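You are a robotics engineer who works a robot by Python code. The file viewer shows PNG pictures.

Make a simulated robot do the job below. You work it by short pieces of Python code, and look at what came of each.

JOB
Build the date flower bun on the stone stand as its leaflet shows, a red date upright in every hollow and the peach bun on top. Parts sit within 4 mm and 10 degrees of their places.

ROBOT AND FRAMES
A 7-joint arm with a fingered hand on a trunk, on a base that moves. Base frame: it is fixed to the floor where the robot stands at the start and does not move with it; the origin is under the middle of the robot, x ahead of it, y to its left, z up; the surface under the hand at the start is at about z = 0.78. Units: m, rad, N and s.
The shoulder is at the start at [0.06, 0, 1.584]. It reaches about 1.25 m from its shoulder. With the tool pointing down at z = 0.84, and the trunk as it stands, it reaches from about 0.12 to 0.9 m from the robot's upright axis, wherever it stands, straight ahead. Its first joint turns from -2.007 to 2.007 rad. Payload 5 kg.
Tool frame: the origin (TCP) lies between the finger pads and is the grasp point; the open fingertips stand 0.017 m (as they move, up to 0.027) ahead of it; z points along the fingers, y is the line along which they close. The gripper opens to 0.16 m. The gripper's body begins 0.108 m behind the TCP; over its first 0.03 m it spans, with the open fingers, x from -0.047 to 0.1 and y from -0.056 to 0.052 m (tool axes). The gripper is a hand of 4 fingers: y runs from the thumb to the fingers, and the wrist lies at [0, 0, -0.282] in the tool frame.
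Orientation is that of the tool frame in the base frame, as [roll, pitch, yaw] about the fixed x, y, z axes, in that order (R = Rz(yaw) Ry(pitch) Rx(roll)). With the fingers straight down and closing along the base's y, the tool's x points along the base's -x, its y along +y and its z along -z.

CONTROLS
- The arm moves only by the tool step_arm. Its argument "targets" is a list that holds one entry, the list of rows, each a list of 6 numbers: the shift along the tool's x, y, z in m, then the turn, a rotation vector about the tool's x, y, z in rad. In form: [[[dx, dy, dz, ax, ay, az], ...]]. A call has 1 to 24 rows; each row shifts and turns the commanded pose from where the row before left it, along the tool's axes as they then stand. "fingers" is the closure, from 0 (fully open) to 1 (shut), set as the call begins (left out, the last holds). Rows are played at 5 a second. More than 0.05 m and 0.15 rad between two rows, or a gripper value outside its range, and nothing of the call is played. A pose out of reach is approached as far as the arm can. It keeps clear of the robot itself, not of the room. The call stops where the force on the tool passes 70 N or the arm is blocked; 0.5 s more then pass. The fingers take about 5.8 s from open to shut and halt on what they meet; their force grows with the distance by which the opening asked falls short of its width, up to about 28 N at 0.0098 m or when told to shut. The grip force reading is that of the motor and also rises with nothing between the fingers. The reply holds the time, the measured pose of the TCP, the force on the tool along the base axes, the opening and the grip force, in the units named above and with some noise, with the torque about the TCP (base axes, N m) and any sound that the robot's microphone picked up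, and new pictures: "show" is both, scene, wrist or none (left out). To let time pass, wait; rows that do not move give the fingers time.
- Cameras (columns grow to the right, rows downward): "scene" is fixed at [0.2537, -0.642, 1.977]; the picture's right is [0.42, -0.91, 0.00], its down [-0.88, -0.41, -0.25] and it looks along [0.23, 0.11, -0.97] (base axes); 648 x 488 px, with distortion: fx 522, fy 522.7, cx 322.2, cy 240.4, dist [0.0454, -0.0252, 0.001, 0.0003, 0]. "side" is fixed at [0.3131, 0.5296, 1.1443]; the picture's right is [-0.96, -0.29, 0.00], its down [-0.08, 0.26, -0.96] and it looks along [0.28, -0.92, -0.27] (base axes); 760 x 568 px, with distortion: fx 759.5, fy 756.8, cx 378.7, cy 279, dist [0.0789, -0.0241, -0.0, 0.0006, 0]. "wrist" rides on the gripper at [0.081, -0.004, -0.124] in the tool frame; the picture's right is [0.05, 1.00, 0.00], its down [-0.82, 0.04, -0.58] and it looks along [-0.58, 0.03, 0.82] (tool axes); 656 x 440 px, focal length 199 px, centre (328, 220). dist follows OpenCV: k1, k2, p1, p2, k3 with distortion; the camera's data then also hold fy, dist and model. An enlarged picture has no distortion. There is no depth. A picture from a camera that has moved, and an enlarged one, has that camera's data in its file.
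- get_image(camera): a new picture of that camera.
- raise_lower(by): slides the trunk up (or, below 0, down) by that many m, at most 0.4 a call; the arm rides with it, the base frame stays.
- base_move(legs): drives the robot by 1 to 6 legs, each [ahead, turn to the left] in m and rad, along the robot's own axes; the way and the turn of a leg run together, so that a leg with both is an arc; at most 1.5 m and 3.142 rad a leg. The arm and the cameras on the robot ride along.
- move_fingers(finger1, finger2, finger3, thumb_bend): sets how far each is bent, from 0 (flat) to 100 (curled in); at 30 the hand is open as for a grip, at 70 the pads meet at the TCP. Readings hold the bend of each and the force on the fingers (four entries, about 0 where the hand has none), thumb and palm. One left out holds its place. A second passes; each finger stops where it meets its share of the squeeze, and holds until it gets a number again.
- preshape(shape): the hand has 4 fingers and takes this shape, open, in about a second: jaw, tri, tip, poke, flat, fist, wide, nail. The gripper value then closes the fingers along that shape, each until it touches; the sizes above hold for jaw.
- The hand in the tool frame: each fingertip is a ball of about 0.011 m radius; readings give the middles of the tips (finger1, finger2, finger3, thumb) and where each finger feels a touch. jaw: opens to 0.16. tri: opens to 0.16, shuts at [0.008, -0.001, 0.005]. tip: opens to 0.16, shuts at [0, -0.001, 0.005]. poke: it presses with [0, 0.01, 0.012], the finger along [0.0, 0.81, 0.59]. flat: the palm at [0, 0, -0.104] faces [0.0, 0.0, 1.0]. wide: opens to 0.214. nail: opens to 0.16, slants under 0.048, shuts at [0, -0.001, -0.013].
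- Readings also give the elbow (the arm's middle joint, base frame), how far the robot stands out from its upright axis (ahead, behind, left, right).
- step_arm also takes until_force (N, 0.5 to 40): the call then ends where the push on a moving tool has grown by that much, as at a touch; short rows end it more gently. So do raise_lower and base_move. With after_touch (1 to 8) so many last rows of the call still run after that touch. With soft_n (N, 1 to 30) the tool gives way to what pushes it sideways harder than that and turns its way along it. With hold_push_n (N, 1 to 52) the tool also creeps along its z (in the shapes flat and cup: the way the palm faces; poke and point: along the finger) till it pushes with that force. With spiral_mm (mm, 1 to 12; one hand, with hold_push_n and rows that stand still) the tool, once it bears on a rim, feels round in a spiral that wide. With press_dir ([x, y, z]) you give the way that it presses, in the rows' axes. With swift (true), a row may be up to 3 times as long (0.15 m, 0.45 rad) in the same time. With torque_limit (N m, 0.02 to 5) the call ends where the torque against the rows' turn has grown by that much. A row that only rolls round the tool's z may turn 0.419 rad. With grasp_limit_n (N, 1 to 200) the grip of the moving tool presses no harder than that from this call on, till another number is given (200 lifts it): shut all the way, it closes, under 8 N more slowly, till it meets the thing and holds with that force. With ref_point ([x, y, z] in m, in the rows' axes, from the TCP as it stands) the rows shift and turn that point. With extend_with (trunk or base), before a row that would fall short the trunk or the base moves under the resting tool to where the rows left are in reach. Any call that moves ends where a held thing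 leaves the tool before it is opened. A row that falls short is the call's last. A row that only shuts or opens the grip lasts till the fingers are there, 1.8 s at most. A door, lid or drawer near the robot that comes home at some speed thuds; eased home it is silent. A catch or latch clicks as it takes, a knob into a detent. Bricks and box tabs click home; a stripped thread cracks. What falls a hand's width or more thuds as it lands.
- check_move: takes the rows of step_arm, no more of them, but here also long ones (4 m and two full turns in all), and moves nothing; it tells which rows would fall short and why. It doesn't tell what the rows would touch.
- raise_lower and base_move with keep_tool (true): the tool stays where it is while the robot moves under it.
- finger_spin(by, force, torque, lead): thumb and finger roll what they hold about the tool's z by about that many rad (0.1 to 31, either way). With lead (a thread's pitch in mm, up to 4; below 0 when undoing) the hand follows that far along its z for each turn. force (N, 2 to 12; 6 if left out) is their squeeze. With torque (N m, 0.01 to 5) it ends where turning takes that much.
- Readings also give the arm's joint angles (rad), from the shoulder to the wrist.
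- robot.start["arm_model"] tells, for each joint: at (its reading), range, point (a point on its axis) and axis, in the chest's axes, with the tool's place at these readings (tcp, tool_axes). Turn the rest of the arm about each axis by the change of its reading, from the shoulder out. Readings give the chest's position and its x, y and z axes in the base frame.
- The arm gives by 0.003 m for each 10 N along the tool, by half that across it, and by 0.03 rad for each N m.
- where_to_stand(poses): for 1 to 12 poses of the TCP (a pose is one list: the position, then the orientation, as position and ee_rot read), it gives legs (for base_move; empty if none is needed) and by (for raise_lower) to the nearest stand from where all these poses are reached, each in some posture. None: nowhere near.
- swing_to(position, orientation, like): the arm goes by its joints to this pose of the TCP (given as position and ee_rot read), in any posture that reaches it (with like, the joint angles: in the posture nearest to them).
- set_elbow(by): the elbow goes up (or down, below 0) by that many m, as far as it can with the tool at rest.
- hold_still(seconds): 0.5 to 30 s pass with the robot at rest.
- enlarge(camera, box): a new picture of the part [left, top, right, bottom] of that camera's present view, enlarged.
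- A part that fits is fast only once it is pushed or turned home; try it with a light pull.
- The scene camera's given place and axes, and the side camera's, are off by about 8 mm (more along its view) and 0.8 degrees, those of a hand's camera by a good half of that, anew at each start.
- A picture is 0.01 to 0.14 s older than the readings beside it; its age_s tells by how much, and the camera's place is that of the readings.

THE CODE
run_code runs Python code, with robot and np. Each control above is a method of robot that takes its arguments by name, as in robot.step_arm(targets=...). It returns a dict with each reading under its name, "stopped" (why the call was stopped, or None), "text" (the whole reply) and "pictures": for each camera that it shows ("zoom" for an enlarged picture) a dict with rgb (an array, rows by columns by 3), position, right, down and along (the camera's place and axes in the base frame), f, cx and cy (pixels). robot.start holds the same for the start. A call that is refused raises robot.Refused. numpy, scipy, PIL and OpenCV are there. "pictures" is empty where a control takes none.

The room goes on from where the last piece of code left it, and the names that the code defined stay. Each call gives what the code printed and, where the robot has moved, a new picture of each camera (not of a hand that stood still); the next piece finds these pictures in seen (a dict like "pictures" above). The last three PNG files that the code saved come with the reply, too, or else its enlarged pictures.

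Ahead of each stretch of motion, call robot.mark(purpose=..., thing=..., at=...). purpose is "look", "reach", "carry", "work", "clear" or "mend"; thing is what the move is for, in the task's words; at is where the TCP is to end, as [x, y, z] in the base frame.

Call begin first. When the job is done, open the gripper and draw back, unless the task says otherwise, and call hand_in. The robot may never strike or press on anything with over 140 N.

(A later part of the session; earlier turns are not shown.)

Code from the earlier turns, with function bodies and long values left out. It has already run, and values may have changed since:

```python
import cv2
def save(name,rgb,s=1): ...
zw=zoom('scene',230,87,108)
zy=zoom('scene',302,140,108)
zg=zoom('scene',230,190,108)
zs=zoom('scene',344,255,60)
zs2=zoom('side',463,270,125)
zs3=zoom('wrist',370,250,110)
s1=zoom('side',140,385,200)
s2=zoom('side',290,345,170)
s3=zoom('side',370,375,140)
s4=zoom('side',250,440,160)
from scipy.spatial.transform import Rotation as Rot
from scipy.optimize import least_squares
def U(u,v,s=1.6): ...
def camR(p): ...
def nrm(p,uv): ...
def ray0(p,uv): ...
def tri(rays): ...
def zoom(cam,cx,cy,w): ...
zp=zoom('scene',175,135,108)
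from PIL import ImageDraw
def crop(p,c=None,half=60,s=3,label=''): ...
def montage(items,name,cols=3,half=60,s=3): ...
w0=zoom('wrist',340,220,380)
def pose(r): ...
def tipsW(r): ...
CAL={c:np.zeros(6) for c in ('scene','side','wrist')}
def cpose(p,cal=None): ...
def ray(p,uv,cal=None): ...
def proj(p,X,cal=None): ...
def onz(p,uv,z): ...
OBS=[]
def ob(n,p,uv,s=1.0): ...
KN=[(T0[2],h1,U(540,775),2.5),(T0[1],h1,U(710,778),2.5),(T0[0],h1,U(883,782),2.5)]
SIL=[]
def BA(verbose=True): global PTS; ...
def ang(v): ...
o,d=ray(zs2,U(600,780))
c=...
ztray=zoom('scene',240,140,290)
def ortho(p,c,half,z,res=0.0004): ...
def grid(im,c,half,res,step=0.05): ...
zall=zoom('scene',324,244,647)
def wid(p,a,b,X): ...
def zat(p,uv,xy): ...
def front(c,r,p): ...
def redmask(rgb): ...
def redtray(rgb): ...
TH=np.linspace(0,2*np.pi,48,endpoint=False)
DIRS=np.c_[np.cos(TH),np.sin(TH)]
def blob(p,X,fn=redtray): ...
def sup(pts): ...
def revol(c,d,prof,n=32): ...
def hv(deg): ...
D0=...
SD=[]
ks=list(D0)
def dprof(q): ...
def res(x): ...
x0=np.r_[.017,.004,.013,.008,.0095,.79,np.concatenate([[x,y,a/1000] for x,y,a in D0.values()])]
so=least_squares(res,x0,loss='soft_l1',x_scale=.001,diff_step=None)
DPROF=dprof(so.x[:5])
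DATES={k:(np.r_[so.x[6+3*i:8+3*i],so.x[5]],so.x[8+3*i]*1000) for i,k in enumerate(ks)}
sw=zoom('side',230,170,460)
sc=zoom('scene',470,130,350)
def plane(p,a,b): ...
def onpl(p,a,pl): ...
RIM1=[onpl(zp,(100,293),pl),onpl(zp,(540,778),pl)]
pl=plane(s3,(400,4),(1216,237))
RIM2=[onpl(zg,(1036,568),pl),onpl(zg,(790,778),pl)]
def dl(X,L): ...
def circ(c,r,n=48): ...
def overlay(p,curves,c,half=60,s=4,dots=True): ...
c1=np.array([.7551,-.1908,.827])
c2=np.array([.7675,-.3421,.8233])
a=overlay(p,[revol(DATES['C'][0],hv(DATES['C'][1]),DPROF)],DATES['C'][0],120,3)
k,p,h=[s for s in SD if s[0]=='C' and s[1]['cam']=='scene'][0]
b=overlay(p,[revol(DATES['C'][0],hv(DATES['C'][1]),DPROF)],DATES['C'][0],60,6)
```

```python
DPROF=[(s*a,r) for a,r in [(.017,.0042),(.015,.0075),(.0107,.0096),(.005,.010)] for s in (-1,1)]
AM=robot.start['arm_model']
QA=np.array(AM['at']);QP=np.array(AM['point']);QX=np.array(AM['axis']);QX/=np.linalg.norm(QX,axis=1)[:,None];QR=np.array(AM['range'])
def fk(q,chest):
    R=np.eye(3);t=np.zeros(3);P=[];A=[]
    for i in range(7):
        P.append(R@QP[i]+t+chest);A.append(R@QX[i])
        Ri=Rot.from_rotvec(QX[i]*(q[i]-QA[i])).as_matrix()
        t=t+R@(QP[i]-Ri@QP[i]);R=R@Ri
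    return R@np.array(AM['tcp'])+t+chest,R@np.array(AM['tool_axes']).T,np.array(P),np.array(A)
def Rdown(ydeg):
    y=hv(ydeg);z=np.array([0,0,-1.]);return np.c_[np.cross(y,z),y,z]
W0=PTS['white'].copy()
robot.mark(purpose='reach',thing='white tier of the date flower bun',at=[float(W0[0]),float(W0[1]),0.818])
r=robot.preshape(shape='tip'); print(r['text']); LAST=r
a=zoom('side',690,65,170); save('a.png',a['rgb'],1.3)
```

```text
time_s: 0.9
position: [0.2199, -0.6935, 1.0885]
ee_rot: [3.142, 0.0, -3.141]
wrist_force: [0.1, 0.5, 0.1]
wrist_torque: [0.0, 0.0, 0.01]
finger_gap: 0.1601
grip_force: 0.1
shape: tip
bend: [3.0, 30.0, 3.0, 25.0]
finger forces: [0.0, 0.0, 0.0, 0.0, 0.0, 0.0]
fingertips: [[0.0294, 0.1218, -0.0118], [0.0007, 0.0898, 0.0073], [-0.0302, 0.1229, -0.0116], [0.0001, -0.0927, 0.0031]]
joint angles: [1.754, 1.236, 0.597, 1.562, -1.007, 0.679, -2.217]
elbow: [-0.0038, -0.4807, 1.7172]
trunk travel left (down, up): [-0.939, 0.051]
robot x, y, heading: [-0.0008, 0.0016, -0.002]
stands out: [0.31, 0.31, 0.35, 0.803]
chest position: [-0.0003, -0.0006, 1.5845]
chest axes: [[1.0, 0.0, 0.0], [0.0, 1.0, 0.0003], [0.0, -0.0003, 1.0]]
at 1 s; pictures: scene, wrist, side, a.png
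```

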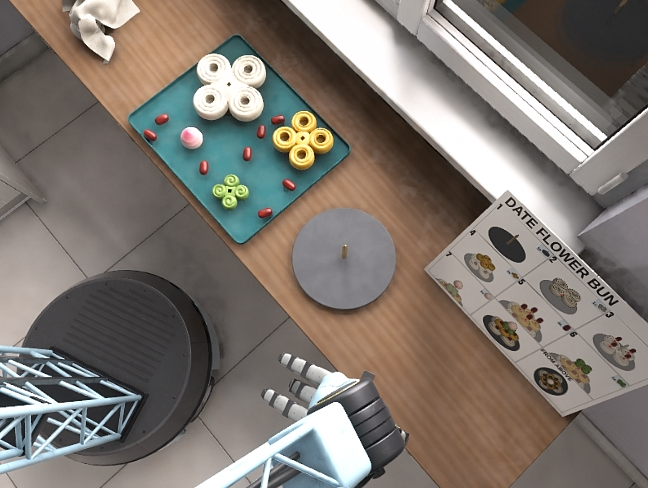

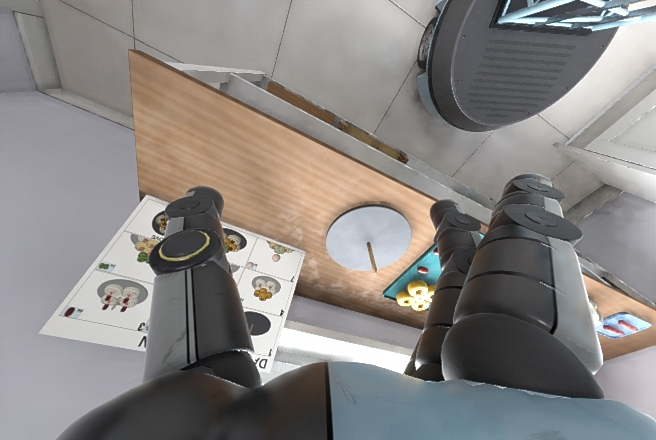

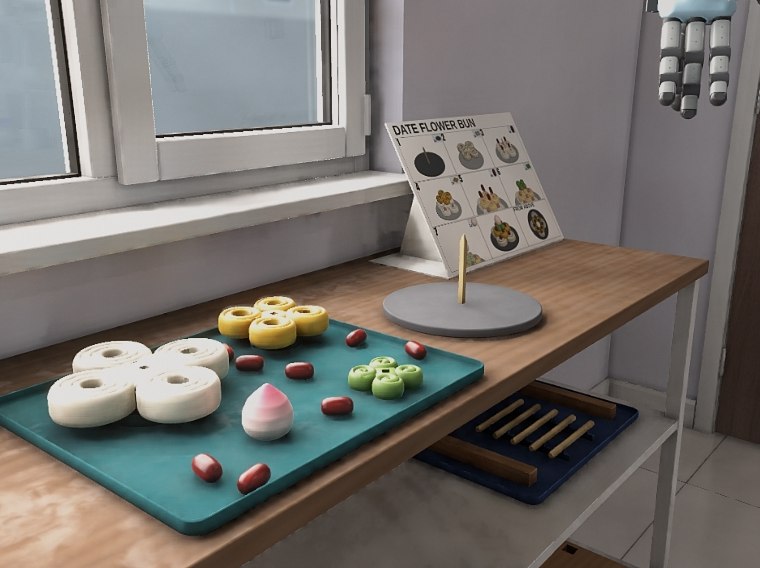

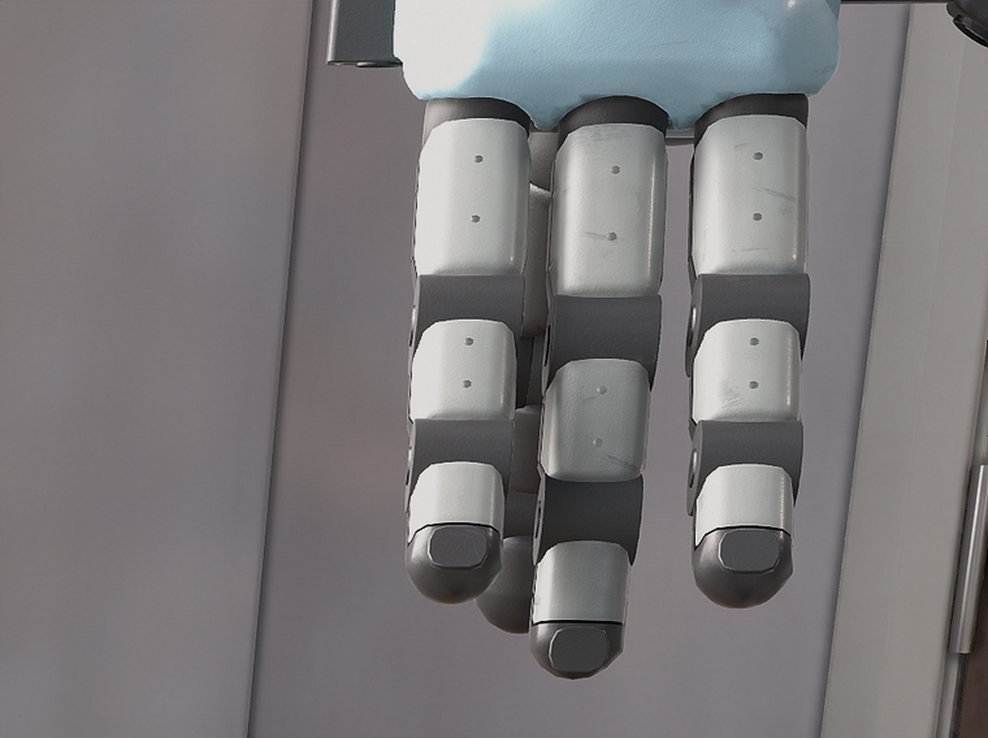

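```python
from scipy.special import comb
def sstep(t): t=np.clip(t,0,1);return t*t*(3-2*t)
def mkpath(p0,R0,ctrl,R1,rw=(0,1),n=200,rv=None):
    C=np.array([p0]+list(ctrl),float);m=len(C)-1;t=np.linspace(0,1,n)
    P=sum(comb(m,i)*((1-t)**(m-i)*t**i)[:,None]*C[i] for i in range(m+1))
    if rv is None: rv=Rot.from_matrix(R0.T@R1).as_rotvec()
    s=t if rw==(0,1) else sstep((t-rw[0])/(rw[1]-rw[0]))
    return P,s,R0,rv
def sample(path,v=.045,w=.135,ease=True):
    P,s,R0,rv=path
    L=np.r_[0,np.cumsum(np.maximum(np.linalg.norm(np.diff(P,axis=0),axis=1)/v,np.abs(np.diff(s))*np.linalg.norm(rv)/w)+1e-9)]
    n=1
    while True:
        wt=np.array([min(1,.35*(i+1),.3*(n-i)) if ease else 1 for i in range(n)])
        if wt.sum()>=L[-1]: break
        n+=1
    l=np.r_[0,np.cumsum(wt)]/wt.sum()*L[-1]
    return [(np.array([np.interp(x,L,P[:,j]) for j in range(3)]),R0@Rot.from_rotvec(rv*np.interp(x,L,s)).as_matrix()) for x in l]
def torows(ps):
    return [[float(x) for x in np.r_[Ra.T@(pb-pa),Rot.from_matrix(Ra.T@Rb).as_rotvec()]] for (pa,Ra),(pb,Rb) in zip(ps[:-1],ps[1:])]
def show(r):
    print({k:r[k] for k in r if k in('stopped','time_s','position','ee_rot','wrist_force','wrist_torque','finger_gap','grip_force','finger forces','joint angles')},'tips',r['fingertips'][1],r['fingertips'][3],{k:r[k] for k in r if k not in robot.start})
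def play(rows,**kw):
    global LAST
    for i in range(0,len(rows),24):
        LAST=robot.step_arm(targets=[rows[i:i+24]],**kw)
        if LAST['stopped']: break
    show(LAST);return LAST
def plan(ctrl,R1=None,rw=(0,1),v=.045,w=.135,ease=True,rv=None):
    p0,R0=pose(LAST)
    return sample(mkpath(p0,R0,ctrl,R0 if R1 is None else R1,rw,rv=rv),v,w,ease)
def go(ctrl,R1=None,rw=(0,1),v=.045,w=.135,ease=True,pad=0,**kw):
    ps=plan(ctrl,R1,rw,v,w,ease);r=play(torows(ps)+[[0.]*6]*pad,**kw)
    p,R=pose(r);print('rows',len(ps)-1,'err',p-ps[-1][0],Rot.from_matrix(R@ps[-1][1].T).as_rotvec());return r
def mark(pu,th,at): robot.mark(purpose=pu,thing=th,at=[float(x) for x in at])
UP=np.array([0,0,1.])
LAST=robot.raise_lower(by=-0.11);print(LAST['text'])
Rw=Rdown(112.2);pw=np.r_[W0[:2],0.865]
ps=plan([[.45,-.40,1.0],pw+UP*.11,pw],Rw)
print(len(ps),robot.check_move(targets=[torows(ps)])['text'])
```

```text
time_s: 2.8
position: [0.2189, -0.6931, 0.98]
ee_rot: [3.142, 0.0, -3.141]
wrist_force: [0.5, -0.6, -0.5]
wrist_torque: [0.0, 0.0, 0.01]
finger_gap: 0.1601
grip_force: 0.1
shape: tip
bend: [3.0, 30.0, 3.0, 30.0]
finger forces: [0.0, 0.0, 0.1, 0.0, 0.0, 0.0]
fingertips: [[0.0294, 0.1218, -0.0118], [0.0007, 0.0898, 0.0073], [-0.0302, 0.1229, -0.0116], [0.0001, -0.0927, 0.0031]]
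joint angles: [1.754, 1.236, 0.595, 1.56, -1.007, 0.679, -2.217]
elbow: [-0.0033, -0.483, 1.6069]
trunk travel left (down, up): [-0.829, 0.161]
robot x, y, heading: [-0.0008, 0.0016, -0.002]
stands out: [0.31, 0.31, 0.35, 0.803]
chest position: [0.0005, -0.0011, 1.4752]
chest axes: [[1.0, 0.0, 0.0], [0.0, 1.0, 0.0002], [0.0, -0.0002, 1.0]]
22 every row is in reach
fingertips at the last pose, as now bent (base frame): [[0.705, -0.035, 0.875], [0.745, -0.053, 0.856], [0.761, -0.012, 0.875], [0.814, -0.223, 0.859]]
at 3 s; pictures: scene, wrist, side
```

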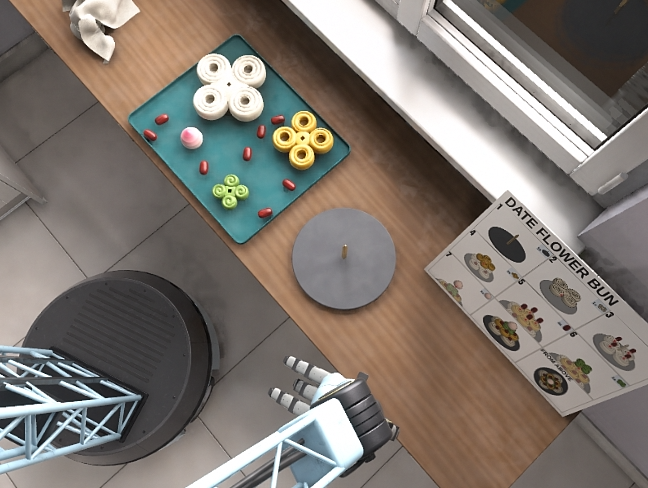

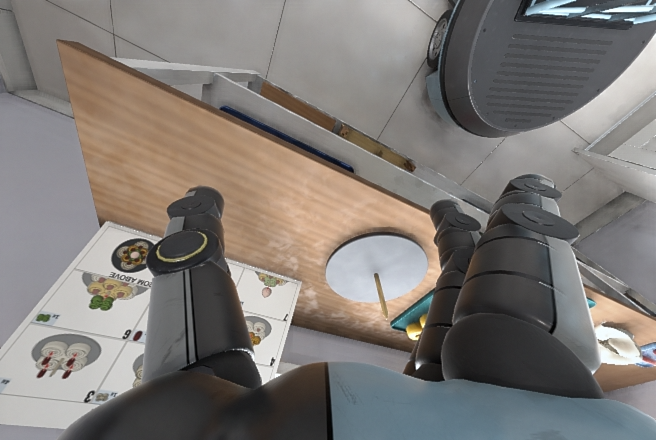

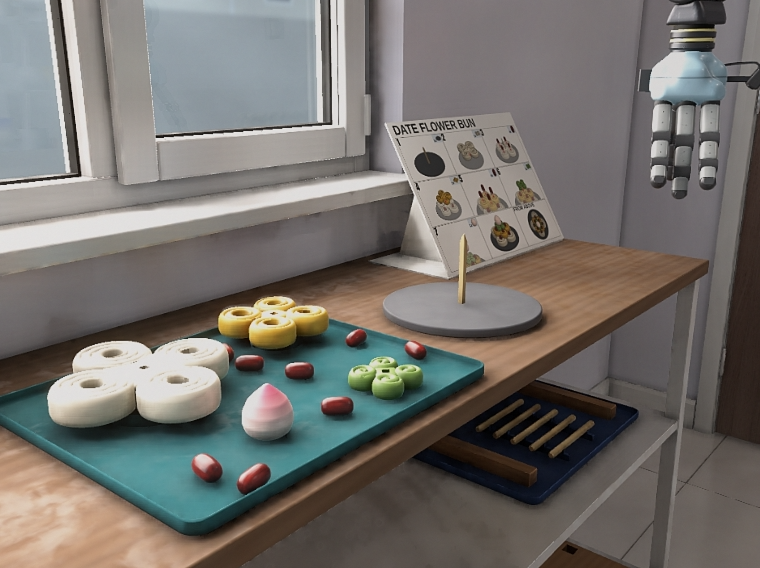

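```python
def rawpic(cam):
    if cam=='wrist':
        p=robot.get_image(camera='wrist')['pictures']['wrist']
    else: p=robot.start['pictures'][cam]
    return dict(p,cam=cam)
def look(cam,X,w=None):
    p0=rawpic(cam);uv=proj(p0,X)
    if 'dist' in p0:
        n=nrm(p0,uv);r2=n@n;k=1+p0['dist'][0]*r2+p0['dist'][1]*r2*r2;uv=(uv-[p0['cx'],p0['cy']])*k+[p0['cx'],p0['cy']]
    p=zoom(cam,uv[0],uv[1],w or {'scene':108,'side':126,'wrist':110}[cam]);p['tool']=pose(LAST);return p
def item(cam,X,l,w=None):
    p=look(cam,X,w);return (p,proj(p,X),l)
p0,R0=pose(robot.start);SCR={n:R0.T@(PTS[n]-p0) for n in ('scr2','scr3')}
R1r=LAST;p1,R1=pose(LAST)
it1=[item('wrist',PTS[n],n) for n in ('tip','base','BL','BR')]+[item(c,p1+R1@SCR['scr3'],'scr3') for c in ('side','scene')]
pk1=montage(it1,'a.png')
r=go([[.45,-.40,1.0],pw+UP*.11,pw],Rw)
R2r=LAST;p2,R2=pose(LAST)
it2=[item('wrist',PTS['white'],'white')]+[item(c,p2+R2@SCR[n],n) for c,n in (('side','scr2'),('side','scr3'))]
pk2=montage(it2,'b.png')
```

```text
{'stopped': None, 'time_s': 7.5, 'position': [0.7794, -0.1365, 0.8608], 'ee_rot': [-3.139, -0.004, -2.76], 'wrist_force': [0.8, 0.3, -0.5], 'wrist_torque': [0.02, -0.03, -0.01], 'finger_gap': 0.1601, 'grip_force': 0.0, 'finger forces': [0.1, 0.0, 0.0, 0.0, 0.0, 0.0], 'joint angles': [0.574, 1.475, 0.614, 1.349, -1.129, 0.693, -1.438]} tips [-0.0002, 0.0896, 0.0055] [0.0001, -0.0927, 0.0031] {"joints allow a turn about the tool's z of": [5.76, -1.571]}
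rows 21 err [ 0.0015 -0.0013 -0.0042] [-0.0039  0.0027 -0.0059]
at 7 s; pictures: scene, wrist, side, a.png, b.png
```

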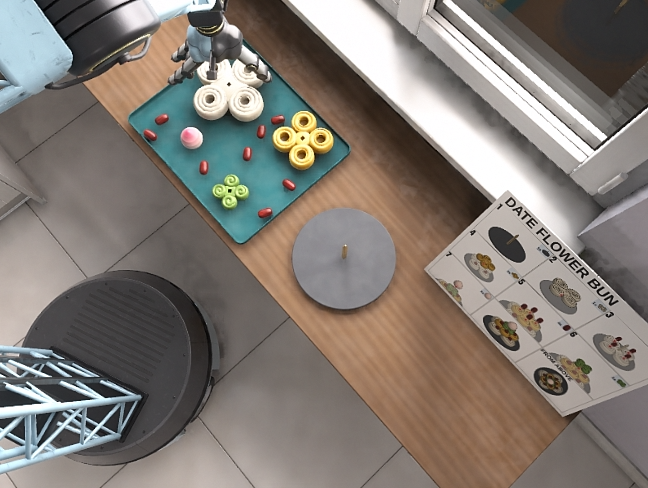

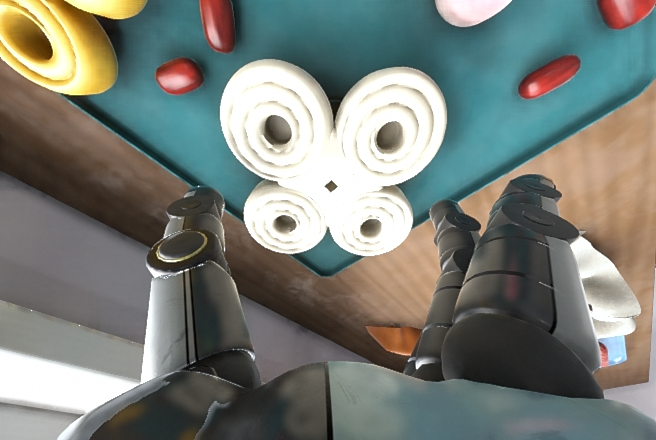

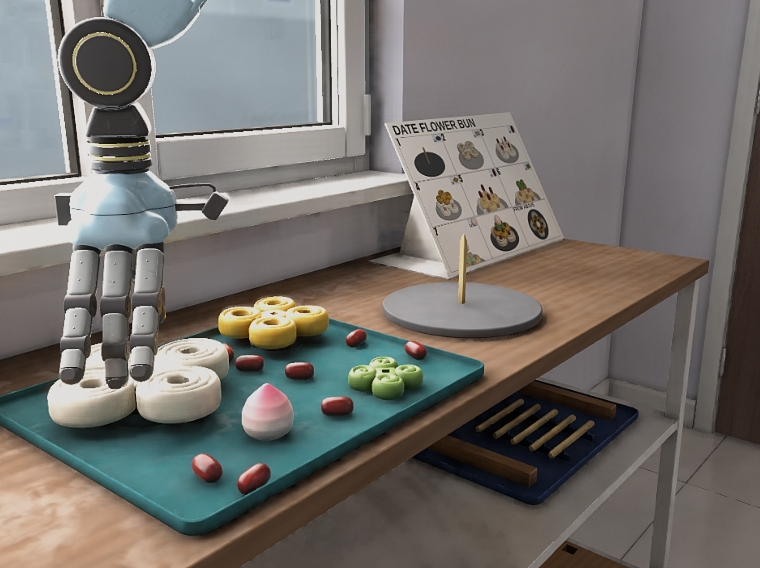

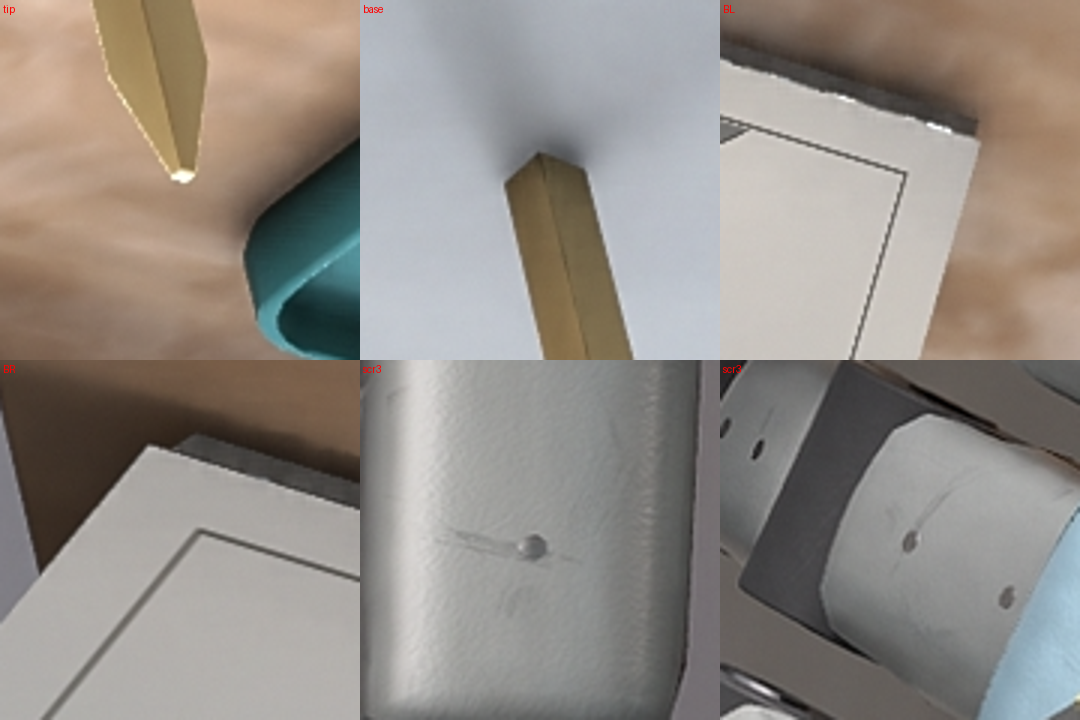

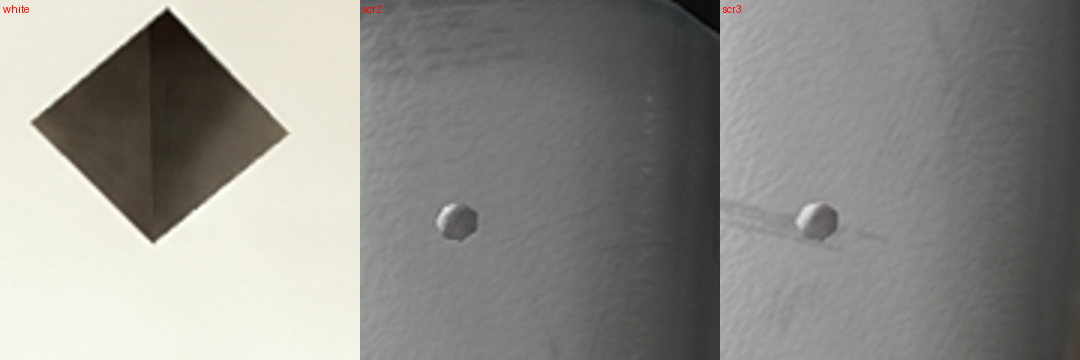

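```python
def moved(p,frm,to):
    (pa,Ra),(pb,Rb)=frm,to;M=Rb@Ra.T
    q=dict(p);q['position']=pb+M@(np.array(p['position'])-pa)
    for k in('right','down','along'):q[k]=M@np.array(p[k])
    return q
ob('tip',*pk1(182,176),1.5);ob('base',*pk1(545,177),1.5);ob('BL',*pk1(906,173),1.5);ob('BR',*pk1(199,531),1.5)
for n,(p,uv),fr in [('scr3',pk1(532,547),(p1,R1)),('scr3',pk1(911,541),(p1,R1)),('scr2',pk1(1008,597),(p1,R1)),('scr2',pk2(457,221),(p2,R2)),('scr3',pk2(816,221),(p2,R2))]:
    ob(n,moved(p,fr,(p0,R0)),uv,2.5)
ob('white',*pk2(160,127.5),2.5)
BA(False);print(CAL,{n:PTS[n] for n in('tip','base','white','yellow','green')})
print([(n,p['cam'],np.round(proj(p,PTS[n])-uv,1).tolist()) for n,p,uv,s in OBS[-10:]])
print(LAST['text'])
for r_,p in ((robot.start,zs3),(R1r,it1[0][0]),(R2r,it2[0][0]),(R2r,rawpic('wrist')),(R2r,rawpic('wrist'))):
    q=moved(p,pose(r_),(np.zeros(3),np.eye(3)));print(q['position'],q['along'],q['right'])
ww=zoom('wrist',330,150,300);save('a.png',ww['rgb'],1.6)
```

```text
{'scene': array([ 0.004 ,  0.0006,  0.0141, -0.0071, -0.0119, -0.0008]), 'side': array([ 0.0022,  0.0008,  0.0048, -0.0034,  0.0006, -0.0034]), 'wrist': array([-0.0029,  0.0004,  0.0006, -0.0018,  0.0056, -0.0005])} {'tip': array([ 0.5087, -0.5671,  0.902 ]), 'base': array([ 0.5086, -0.567 ,  0.7944]), 'white': array([ 0.775 , -0.138 ,  0.8261]), 'yellow': array([ 0.7242, -0.3601,  0.8221]), 'green': array([ 0.5386, -0.2579,  0.8026])}
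[('tip', 'wrist', [1.4, 1.3]), ('base', 'wrist', [-0.8, 1.7]), ('BL', 'wrist', [-0.9, 2.8]), ('BR', 'wrist', [-5.0, 2.8]), ('scr3', 'side', [0.9, 0.3]), ('scr3', 'scene', [-1.9, -0.4]), ('scr2', 'scene', [-1.7, -0.5]), ('scr2', 'side', [1.1, -0.1]), ('scr3', 'side', [1.4, -0.0]), ('white', 'wrist', [0.1, -1.1])]
time_s: 7.5
position: [0.7794, -0.1365, 0.8608]
ee_rot: [-3.139, -0.004, -2.76]
wrist_force: [0.8, 0.3, -0.5]
wrist_torque: [0.02, -0.03, -0.01]
finger_gap: 0.1601
grip_force: 0.0
shape: tip
bend: [3.0, 30.0, 3.0, 30.0]
finger forces: [0.1, 0.0, 0.0, 0.0, 0.0, 0.0]
fingertips: [[0.0294, 0.1218, -0.0118], [-0.0002, 0.0896, 0.0055], [-0.0302, 0.1229, -0.0116], [0.0001, -0.0927, 0.0031]]
joint angles: [0.574, 1.475, 0.614, 1.349, -1.129, 0.693, -1.438]
elbow: [0.4939, -0.2509, 1.486]
joints allow a turn about the tool's z of: [5.76, -1.571]
trunk travel left (down, up): [-0.829, 0.161]
robot x, y, heading: [-0.0008, 0.0016, -0.002]
stands out: [0.85, 0.31, 0.35, 0.35]
chest position: [0.0005, -0.0007, 1.4737]
chest axes: [[1.0, 0.0, -0.0002], [0.0, 1.0, 0.0], [0.0002, 0.0, 1.0]]
[ 0.0815 -0.0054 -0.1253] [-0.576   0.0281  0.8169] [0.0515 0.9986 0.0021]
[ 0.0815 -0.0054 -0.1235] [-0.5767  0.0282  0.8164] [0.0502 0.9987 0.0011]
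[ 0.0817 -0.0043 -0.1245] [-0.5776  0.0288  0.8158] [0.0501 0.9987 0.0003]
[ 0.0817 -0.0043 -0.1245] [-0.5776  0.0288  0.8158] [0.0501 0.9987 0.0003]
[ 0.0817 -0.0043 -0.1245] [-0.5776  0.0288  0.8158] [0.0501 0.9987 0.0003]
at 7 s; pictures: a.png
```

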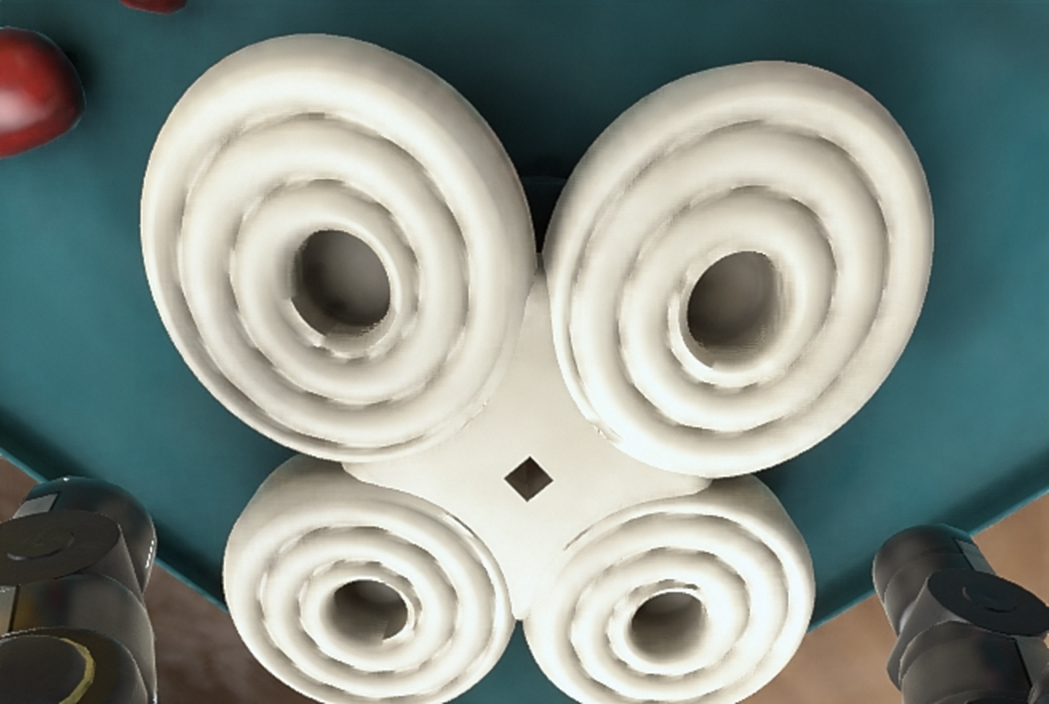

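```python
MOUNT=moved(zs3,(np.array(AM['tcp'])+robot.start['chest position'],np.array(AM['tool_axes']).T),(np.zeros(3),np.eye(3)))
MP,MR=MOUNT['position'],camR(MOUNT);print(MP,MR.T)
def tp(p=None):
    p=p or rawpic('wrist');R=camR(p)@MR.T;return np.array(p['position'])-R@MP,R
def plan(ctrl,R1=None,rw=(0,1),v=.045,w=.135,ease=True,rv=None):
    p0,R0=tp()
    return sample(mkpath(p0,R0,ctrl,R0 if R1 is None else R1,rw,rv=rv),v,w,ease)
def go(ctrl,R1=None,rw=(0,1),v=.045,w=.135,ease=True,pad=0,rv=None,**kw):
    ps=plan(ctrl,R1,rw,v,w,ease,rv);r=play(torows(ps)+[[0.]*6]*pad,**kw)
    p,R=tp();print('rows',len(ps)-1,'at',p,'err',p-ps[-1][0],Rot.from_matrix(R@ps[-1][1].T).as_rotvec());return r
# same screw observations, with tool poses taken from the wrist camera's place
del OBS[-6:-1]
t0,t1,t2=tp(zs3),tp(it1[0][0]),tp(it2[0][0])
for n,(p,uv),fr in [('scr3',pk1(532,547),t1),('scr3',pk1(911,541),t1),('scr2',pk1(1008,597),t1),('scr2',pk2(457,221),t2),('scr3',pk2(816,221),t2)]:
    ob(n,moved(p,fr,t0),uv,2.5)
f=lambda X:t0[0]+t0[1]@R0.T@(X-p0)
KN=[(f(X),p,uv,s) for X,p,uv,s in KN];SIL=[(f(X),p,uv,s) for X,p,uv,s in SIL]
BA(False);print(CAL,{n:PTS[n] for n in('tip','base','white','yellow','green')})
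print([(n,p['cam'],np.round(proj(p,PTS[n])-uv,1).tolist()) for n,p,uv,s in OBS[-10:]])
c=np.array([onz(*pk2(*q),PTS['white'][2]) for q in [(30,122),(167,7),(290,133),(153,243)]]);print([(np.linalg.norm(c[i]-c[i-1]).round(4),ang(c[i]-c[i-1]).round(1)) for i in range(4)])
W0=PTS['white'].copy();pg=np.r_[W0[:2],0.822]+0.001*Rw[:,1]
mark('reach','white tier',pg)
go([np.r_[pg[:2],.845],pg],Rw,v=.02)
r=play([[0.]*6],fingers=1,grasp_limit_n=16);print(r['text'])
```

```text
[ 0.0809 -0.0047 -0.1239] [[ 0.0517  0.9987  0.0014]
 [-0.8154  0.043  -0.5772]
 [-0.5765  0.0287  0.8166]]
{'scene': array([ 0.0041,  0.0008,  0.0122, -0.0074, -0.0114, -0.0007]), 'side': array([ 0.0023,  0.0004,  0.0047, -0.0026,  0.001 , -0.0037]), 'wrist': array([-0.0035,  0.0004, -0.0008, -0.0019,  0.0045, -0.0006])} {'tip': array([ 0.5082, -0.5681,  0.9031]), 'base': array([ 0.5081, -0.5681,  0.7954]), 'white': array([ 0.7749, -0.1388,  0.8268]), 'yellow': array([ 0.7239, -0.3611,  0.823 ]), 'green': array([ 0.5382, -0.2588,  0.8033])}
[('tip', 'wrist', [1.0, 1.3]), ('base', 'wrist', [-0.8, 1.6]), ('BL', 'wrist', [-1.1, 2.7]), ('BR', 'wrist', [-5.1, 2.8]), ('white', 'wrist', [0.2, -1.3]), ('scr3', 'side', [-0.4, 6.4]), ('scr3', 'scene', [-1.5, -1.0]), ('scr2', 'scene', [-1.3, -1.1]), ('scr2', 'side', [1.5, 0.5]), ('scr3', 'side', [1.5, -0.3])]
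[(np.float64(0.009), np.float64(-112.5)), (np.float64(0.009), np.float64(157.1)), (np.float64(0.009), np.float64(67.6)), (np.float64(0.009), np.float64(-23.0))]
{'stopped': None, 'time_s': 8.9, 'position': [0.7742, -0.137, 0.8217], 'ee_rot': [3.14, 0.004, -2.751], 'wrist_force': [0.2, -0.3, -0.1], 'wrist_torque': [-0.04, -0.01, -0.02], 'finger_gap': 0.1601, 'grip_force': 0.1, 'finger forces': [0.1, 0.0, 0.1, 0.0, 0.1, 0.0], 'joint angles': [0.564, 1.531, 0.59, 1.307, -1.141, 0.654, -1.454]} tips [-0.0002, 0.0896, 0.0055] [0.0001, -0.0927, 0.0031] {"joints allow a turn about the tool's z of": [5.76, -1.571]}
rows 5 at [ 0.7736 -0.1375  0.8231] err [-0.0009  0.0004  0.0011] [ 0.0037 -0.0029  0.0019]
{'stopped': None, 'time_s': 11.6, 'position': [0.7747, -0.1366, 0.8219], 'ee_rot': [3.14, 0.005, -2.751], 'wrist_force': [2.2, 1.7, 0.2], 'wrist_torque': [-0.06, -0.02, -0.01], 'finger_gap': 0.118, 'grip_force': 15.9, 'finger forces': [0.1, 14.7, 0.0, 0.0, 13.2, 0.1], 'joint angles': [0.564, 1.531, 0.59, 1.307, -1.141, 0.653, -1.452]} tips [0.0, 0.0678, 0.0065] [0.0, -0.0696, 0.0053] {'mean force': [0.51, 0.45, 0.0], 'touch': [None, [0.0011, 0.0629, 0.0068], None, [0.0021, -0.0624, 0.0033]], "joints allow a turn about the tool's z of": [5.76, -1.571]}
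time_s: 11.6
position: [0.7747, -0.1366, 0.8219]
ee_rot: [3.14, 0.005, -2.751]
wrist_force: [2.2, 1.7, 0.2]
mean force: [0.51, 0.45, 0.0]
wrist_torque: [-0.06, -0.02, -0.01]
finger_gap: 0.118
grip_force: 15.9
shape: tip
bend: [12.0, 41.0, 12.0, 41.0]
finger forces: [0.1, 14.7, 0.0, 0.0, 13.2, 0.1]
fingertips: [[0.0301, 0.1104, -0.0031], [0.0, 0.0678, 0.0065], [-0.0298, 0.1107, -0.0038], [0.0, -0.0696, 0.0053]]
touch: [-, [0.0011, 0.0629, 0.0068], -, [0.0021, -0.0624, 0.0033]]
joint angles: [0.564, 1.531, 0.59, 1.307, -1.141, 0.653, -1.452]
elbow: [0.4961, -0.2486, 1.4594]
joints allow a turn about the tool's z of: [5.76, -1.571]
trunk travel left (down, up): [-0.829, 0.161]
robot x, y, heading: [-0.0008, 0.0016, -0.002]
stands out: [0.842, 0.31, 0.35, 0.35]
chest position: [0.0005, -0.0007, 1.4737]
chest axes: [[1.0, 0.0002, -0.0002], [-0.0002, 1.0, 0.0], [0.0002, 0.0, 1.0]]
at 12 s; pictures: scene, wrist, side
```

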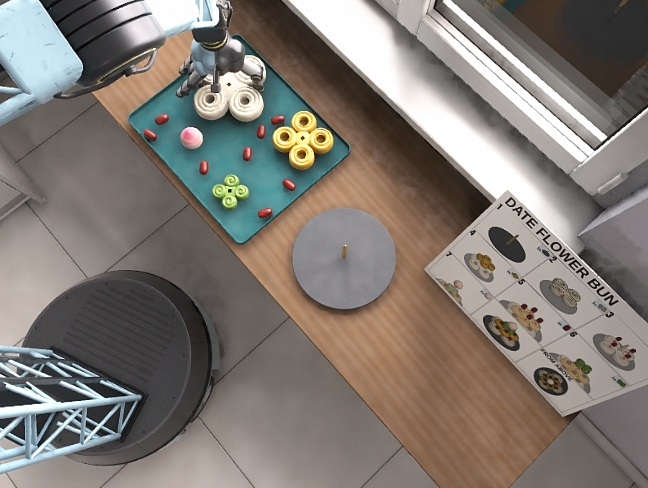

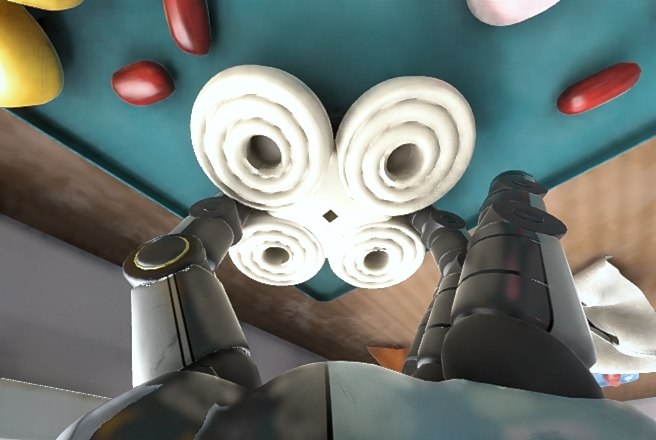

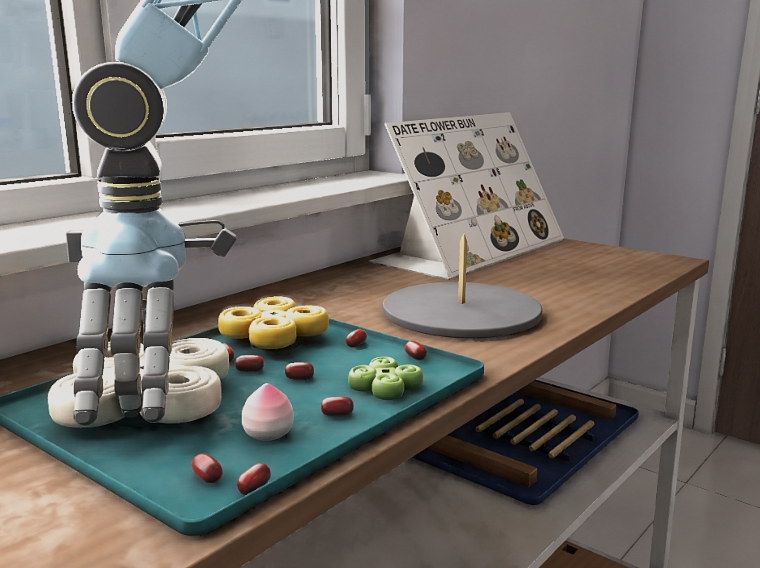

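```python
R3r=LAST
def setw(p,ps):
    pp,R=ps;p.setdefault('orig',{k:p[k] for k in('position','right','down','along')});p['position']=pp+R@MP;M=R@MR;p['right'],p['down'],p['along']=M.T;p['tool']=ps;return p
del OBS[-5:]
s1ids={id(i[0]) for i in it1};s2ids={id(i[0]) for i in it2}
for p in [o[1] for o in OBS]+[w0]:
    if p['cam']=='wrist': setw(p,pose(R1r if id(p) in s1ids else R2r if id(p) in s2ids else robot.start))
setw(ww,pose(R2r))
for n,(p,uv),fr in [('scr3',pk1(532,547),(p1,R1)),('scr3',pk1(911,541),(p1,R1)),('scr2',pk1(1008,597),(p1,R1)),('scr2',pk2(457,221),(p2,R2)),('scr3',pk2(816,221),(p2,R2))]:
    ob(n,moved(p,fr,(p0,R0)),uv,2.5)
f=lambda X:p0+R0@t0[1].T@(X-t0[0])
KN=[(f(X),p,uv,s) for X,p,uv,s in KN];SIL=[(f(X),p,uv,s) for X,p,uv,s in SIL]
BA(False);print(CAL,{n:PTS[n] for n in('tip','base','white','yellow','green')})
print([(n,p['cam'],np.round(proj(p,PTS[n])-uv,1).tolist()) for n,p,uv,s in OBS[-10:]])
print(tp(),pose(LAST))
wg=setw(zoom('wrist',330,216,110),pose(LAST));print(proj(wg,PTS['white']))
wg2=setw(zoom('wrist',330,180,360),pose(LAST))
sg=look('scene',PTS['white']);sg2=zoom('side',140,385,200)
pk3=montage([(wg,proj(wg,PTS['white']),'w'),(sg,proj(sg,PTS['white']),'s')],'a.png',cols=2)
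save('b.png',sg2['rgb'],1.6)
```

```text
{'scene': array([ 0.0035,  0.001 ,  0.0144, -0.0066, -0.0111, -0.    ]), 'side': array([ 0.0007,  0.0016,  0.006 , -0.0021,  0.0019, -0.0029]), 'wrist': array([-0.0029,  0.0001, -0.0003, -0.0028,  0.003 , -0.0003])} {'tip': array([ 0.5088, -0.5674,  0.9025]), 'base': array([ 0.5087, -0.5674,  0.7949]), 'white': array([ 0.7754, -0.1388,  0.8263]), 'yellow': array([ 0.7244, -0.3608,  0.8225]), 'green': array([ 0.5391, -0.2584,  0.8028])}
[('tip', 'wrist', [-0.4, -0.5]), ('base', 'wrist', [-1.5, 0.5]), ('BL', 'wrist', [-1.1, 0.9]), ('BR', 'wrist', [-1.8, -0.1]), ('white', 'wrist', [0.4, -0.7]), ('scr3', 'side', [1.2, 0.4]), ('scr3', 'scene', [-2.1, -0.2]), ('scr2', 'scene', [-1.9, -0.2]), ('scr2', 'side', [0.5, 0.2]), ('scr3', 'side', [0.7, 0.3])]
(array([ 0.7741, -0.1371,  0.8234]), array([[-0.9252, -0.3793,  0.0037],
       [-0.3793,  0.9253,  0.0037],
       [-0.0048,  0.002 , -1.    ]])) (array([ 0.7747, -0.1366,  0.8219]), array([[-0.9247, -0.3807,  0.004 ],
       [-0.3807,  0.9247,  0.0034],
       [-0.005 ,  0.0016, -1.    ]]))
[323.0923 214.5532]
at 12 s; pictures: a.png, b.png
```

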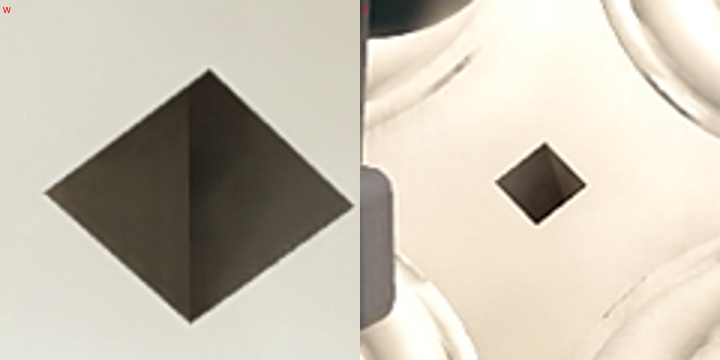

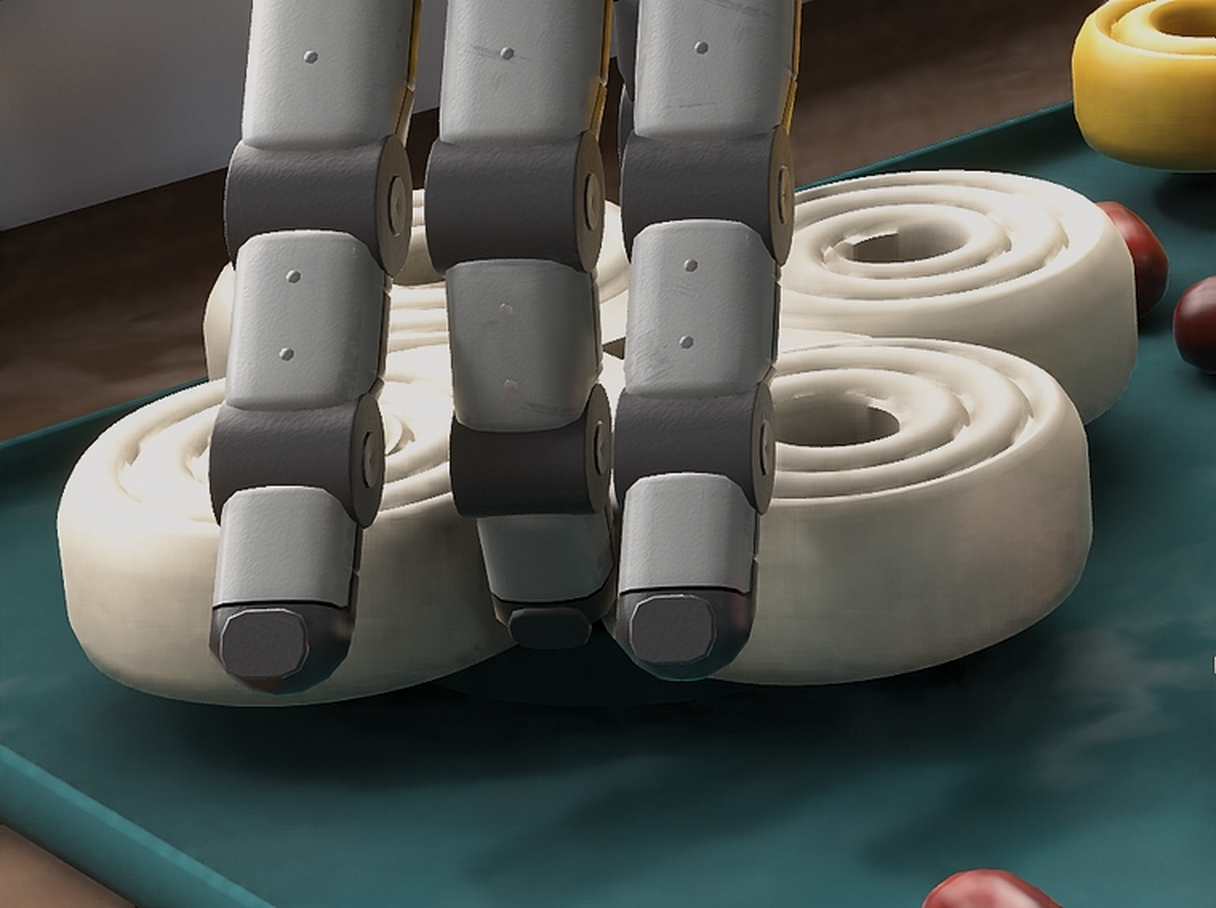

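```python
ob('white',*pk3(199.5,198.5),2.5);BA(False);print(CAL,{n:PTS[n] for n in('tip','base','white')})
def tp(): return pose(LAST)
_zoom0=zoom
def zoom(cam,cx,cy,w):
    p=_zoom0(cam,cx,cy,w);p['tool']=pose(LAST)
    return setw(p,pose(LAST)) if cam=='wrist' else p
def rawpic(cam):
    p=dict(robot.start['pictures'][cam],cam=cam)
    return setw(p,pose(LAST)) if cam=='wrist' else p
def Rz(d): return Rot.from_euler('z',d,degrees=True).as_matrix()
SKA=-26.5
pg,Rg=tp();hw=Rg.T@(PTS['white']-pg);print(hw)
Rp=Rz(SKA+22.7)@Rg
ph=PTS['tip']+UP*(0.030+0.02)-Rp@hw
mark('carry','white tier',PTS['base']+UP*.03-Rp@hw)
ctrl=[pg+UP*.10,pg+UP*.16+[-.03,-.05,0],ph+UP*.045,ph]
print(np.array([np.r_[p,np.linalg.norm(p[:2]-ph[:2])] for p,R in plan(ctrl,Rp,v=.035)]))
r=go(ctrl,Rp,v=.035,pad=2)
p,R=tp();X=p+R@hw
wg3=zoom('wrist',330,216,110);wg4=zoom('wrist',330,180,360)
pk4=montage([(wg3,proj(wg3,X),'w'),item('scene',X,'s')],'a.png',cols=2)
sv=look('side',PTS['tip'],170);save('b.png',sv['rgb'],1.6)
save('c.png',np.hstack([wg2['rgb'],wg4['rgb']]))
```

```text
{'scene': array([ 0.0039,  0.0011,  0.0142, -0.0064, -0.0117, -0.0005]), 'side': array([ 0.0011,  0.0012,  0.0056, -0.0024,  0.0014, -0.0029]), 'wrist': array([-0.0029, -0.0001, -0.0002, -0.0036,  0.0035, -0.0006])} {'tip': array([ 0.5089, -0.5671,  0.9026]), 'base': array([ 0.5088, -0.5671,  0.7951]), 'white': array([ 0.7753, -0.1383,  0.8267])}
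[ 0.0001 -0.0018 -0.0048]
[[ 0.7747 -0.1366  0.8219  0.5048]
 [ 0.7745 -0.1369  0.834   0.5044]
 [ 0.7725 -0.1402  0.8577  0.5006]
 [ 0.7645 -0.1533  0.8883  0.4851]
 [ 0.7512 -0.1749  0.9115  0.4598]
 [ 0.7353 -0.2006  0.928   0.4296]
 [ 0.7183 -0.228   0.9402  0.3974]
 [ 0.7008 -0.2562  0.9494  0.3642]
 [ 0.683  -0.2848  0.9565  0.3305]
 [ 0.6651 -0.3137  0.9621  0.2964]
 [ 0.647  -0.3428  0.9663  0.2622]
 [ 0.6289 -0.3719  0.9693  0.2279]
 [ 0.6107 -0.4012  0.9714  0.1935]
 [ 0.5925 -0.4304  0.9724  0.159 ]
 [ 0.5743 -0.4597  0.9724  0.1246]
 [ 0.5561 -0.4889  0.9711  0.0901]
 [ 0.5379 -0.518   0.9682  0.0558]
 [ 0.5217 -0.544   0.9629  0.0252]
 [ 0.5115 -0.5604  0.9558  0.0059]
 [ 0.5084 -0.5654  0.9478  0.    ]]
{'stopped': None, 'time_s': 16.0, 'position': [0.5094, -0.5672, 0.9523], 'ee_rot': [-3.138, 0.002, -2.813], 'wrist_force': [0.2, -0.5, -4.0], 'wrist_torque': [-0.01, 0.01, -0.01], 'finger_gap': 0.1169, 'grip_force': 16.7, 'finger forces': [0.0, 14.8, 0.0, 0.1, 14.3, 0.0], 'joint angles': [1.319, 1.309, 0.63, 1.497, -1.068, 0.705, -2.089]} tips [0.0, 0.0678, 0.0065] [0.0, -0.0696, 0.0053] {'mean force': [0.07, -0.22, -4.03], 'touch': [None, [0.0013, 0.0624, 0.007], None, [0.0015, -0.0633, 0.0031]], "joints allow a turn about the tool's z of": [6.283, -1.047]}
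rows 19 at [ 0.5094 -0.5672  0.9523] err [ 0.001  -0.0018  0.0045] [-0.0059  0.0012  0.0043]
at 16 s; pictures: scene, wrist, side, a.png, b.png, c.png
```

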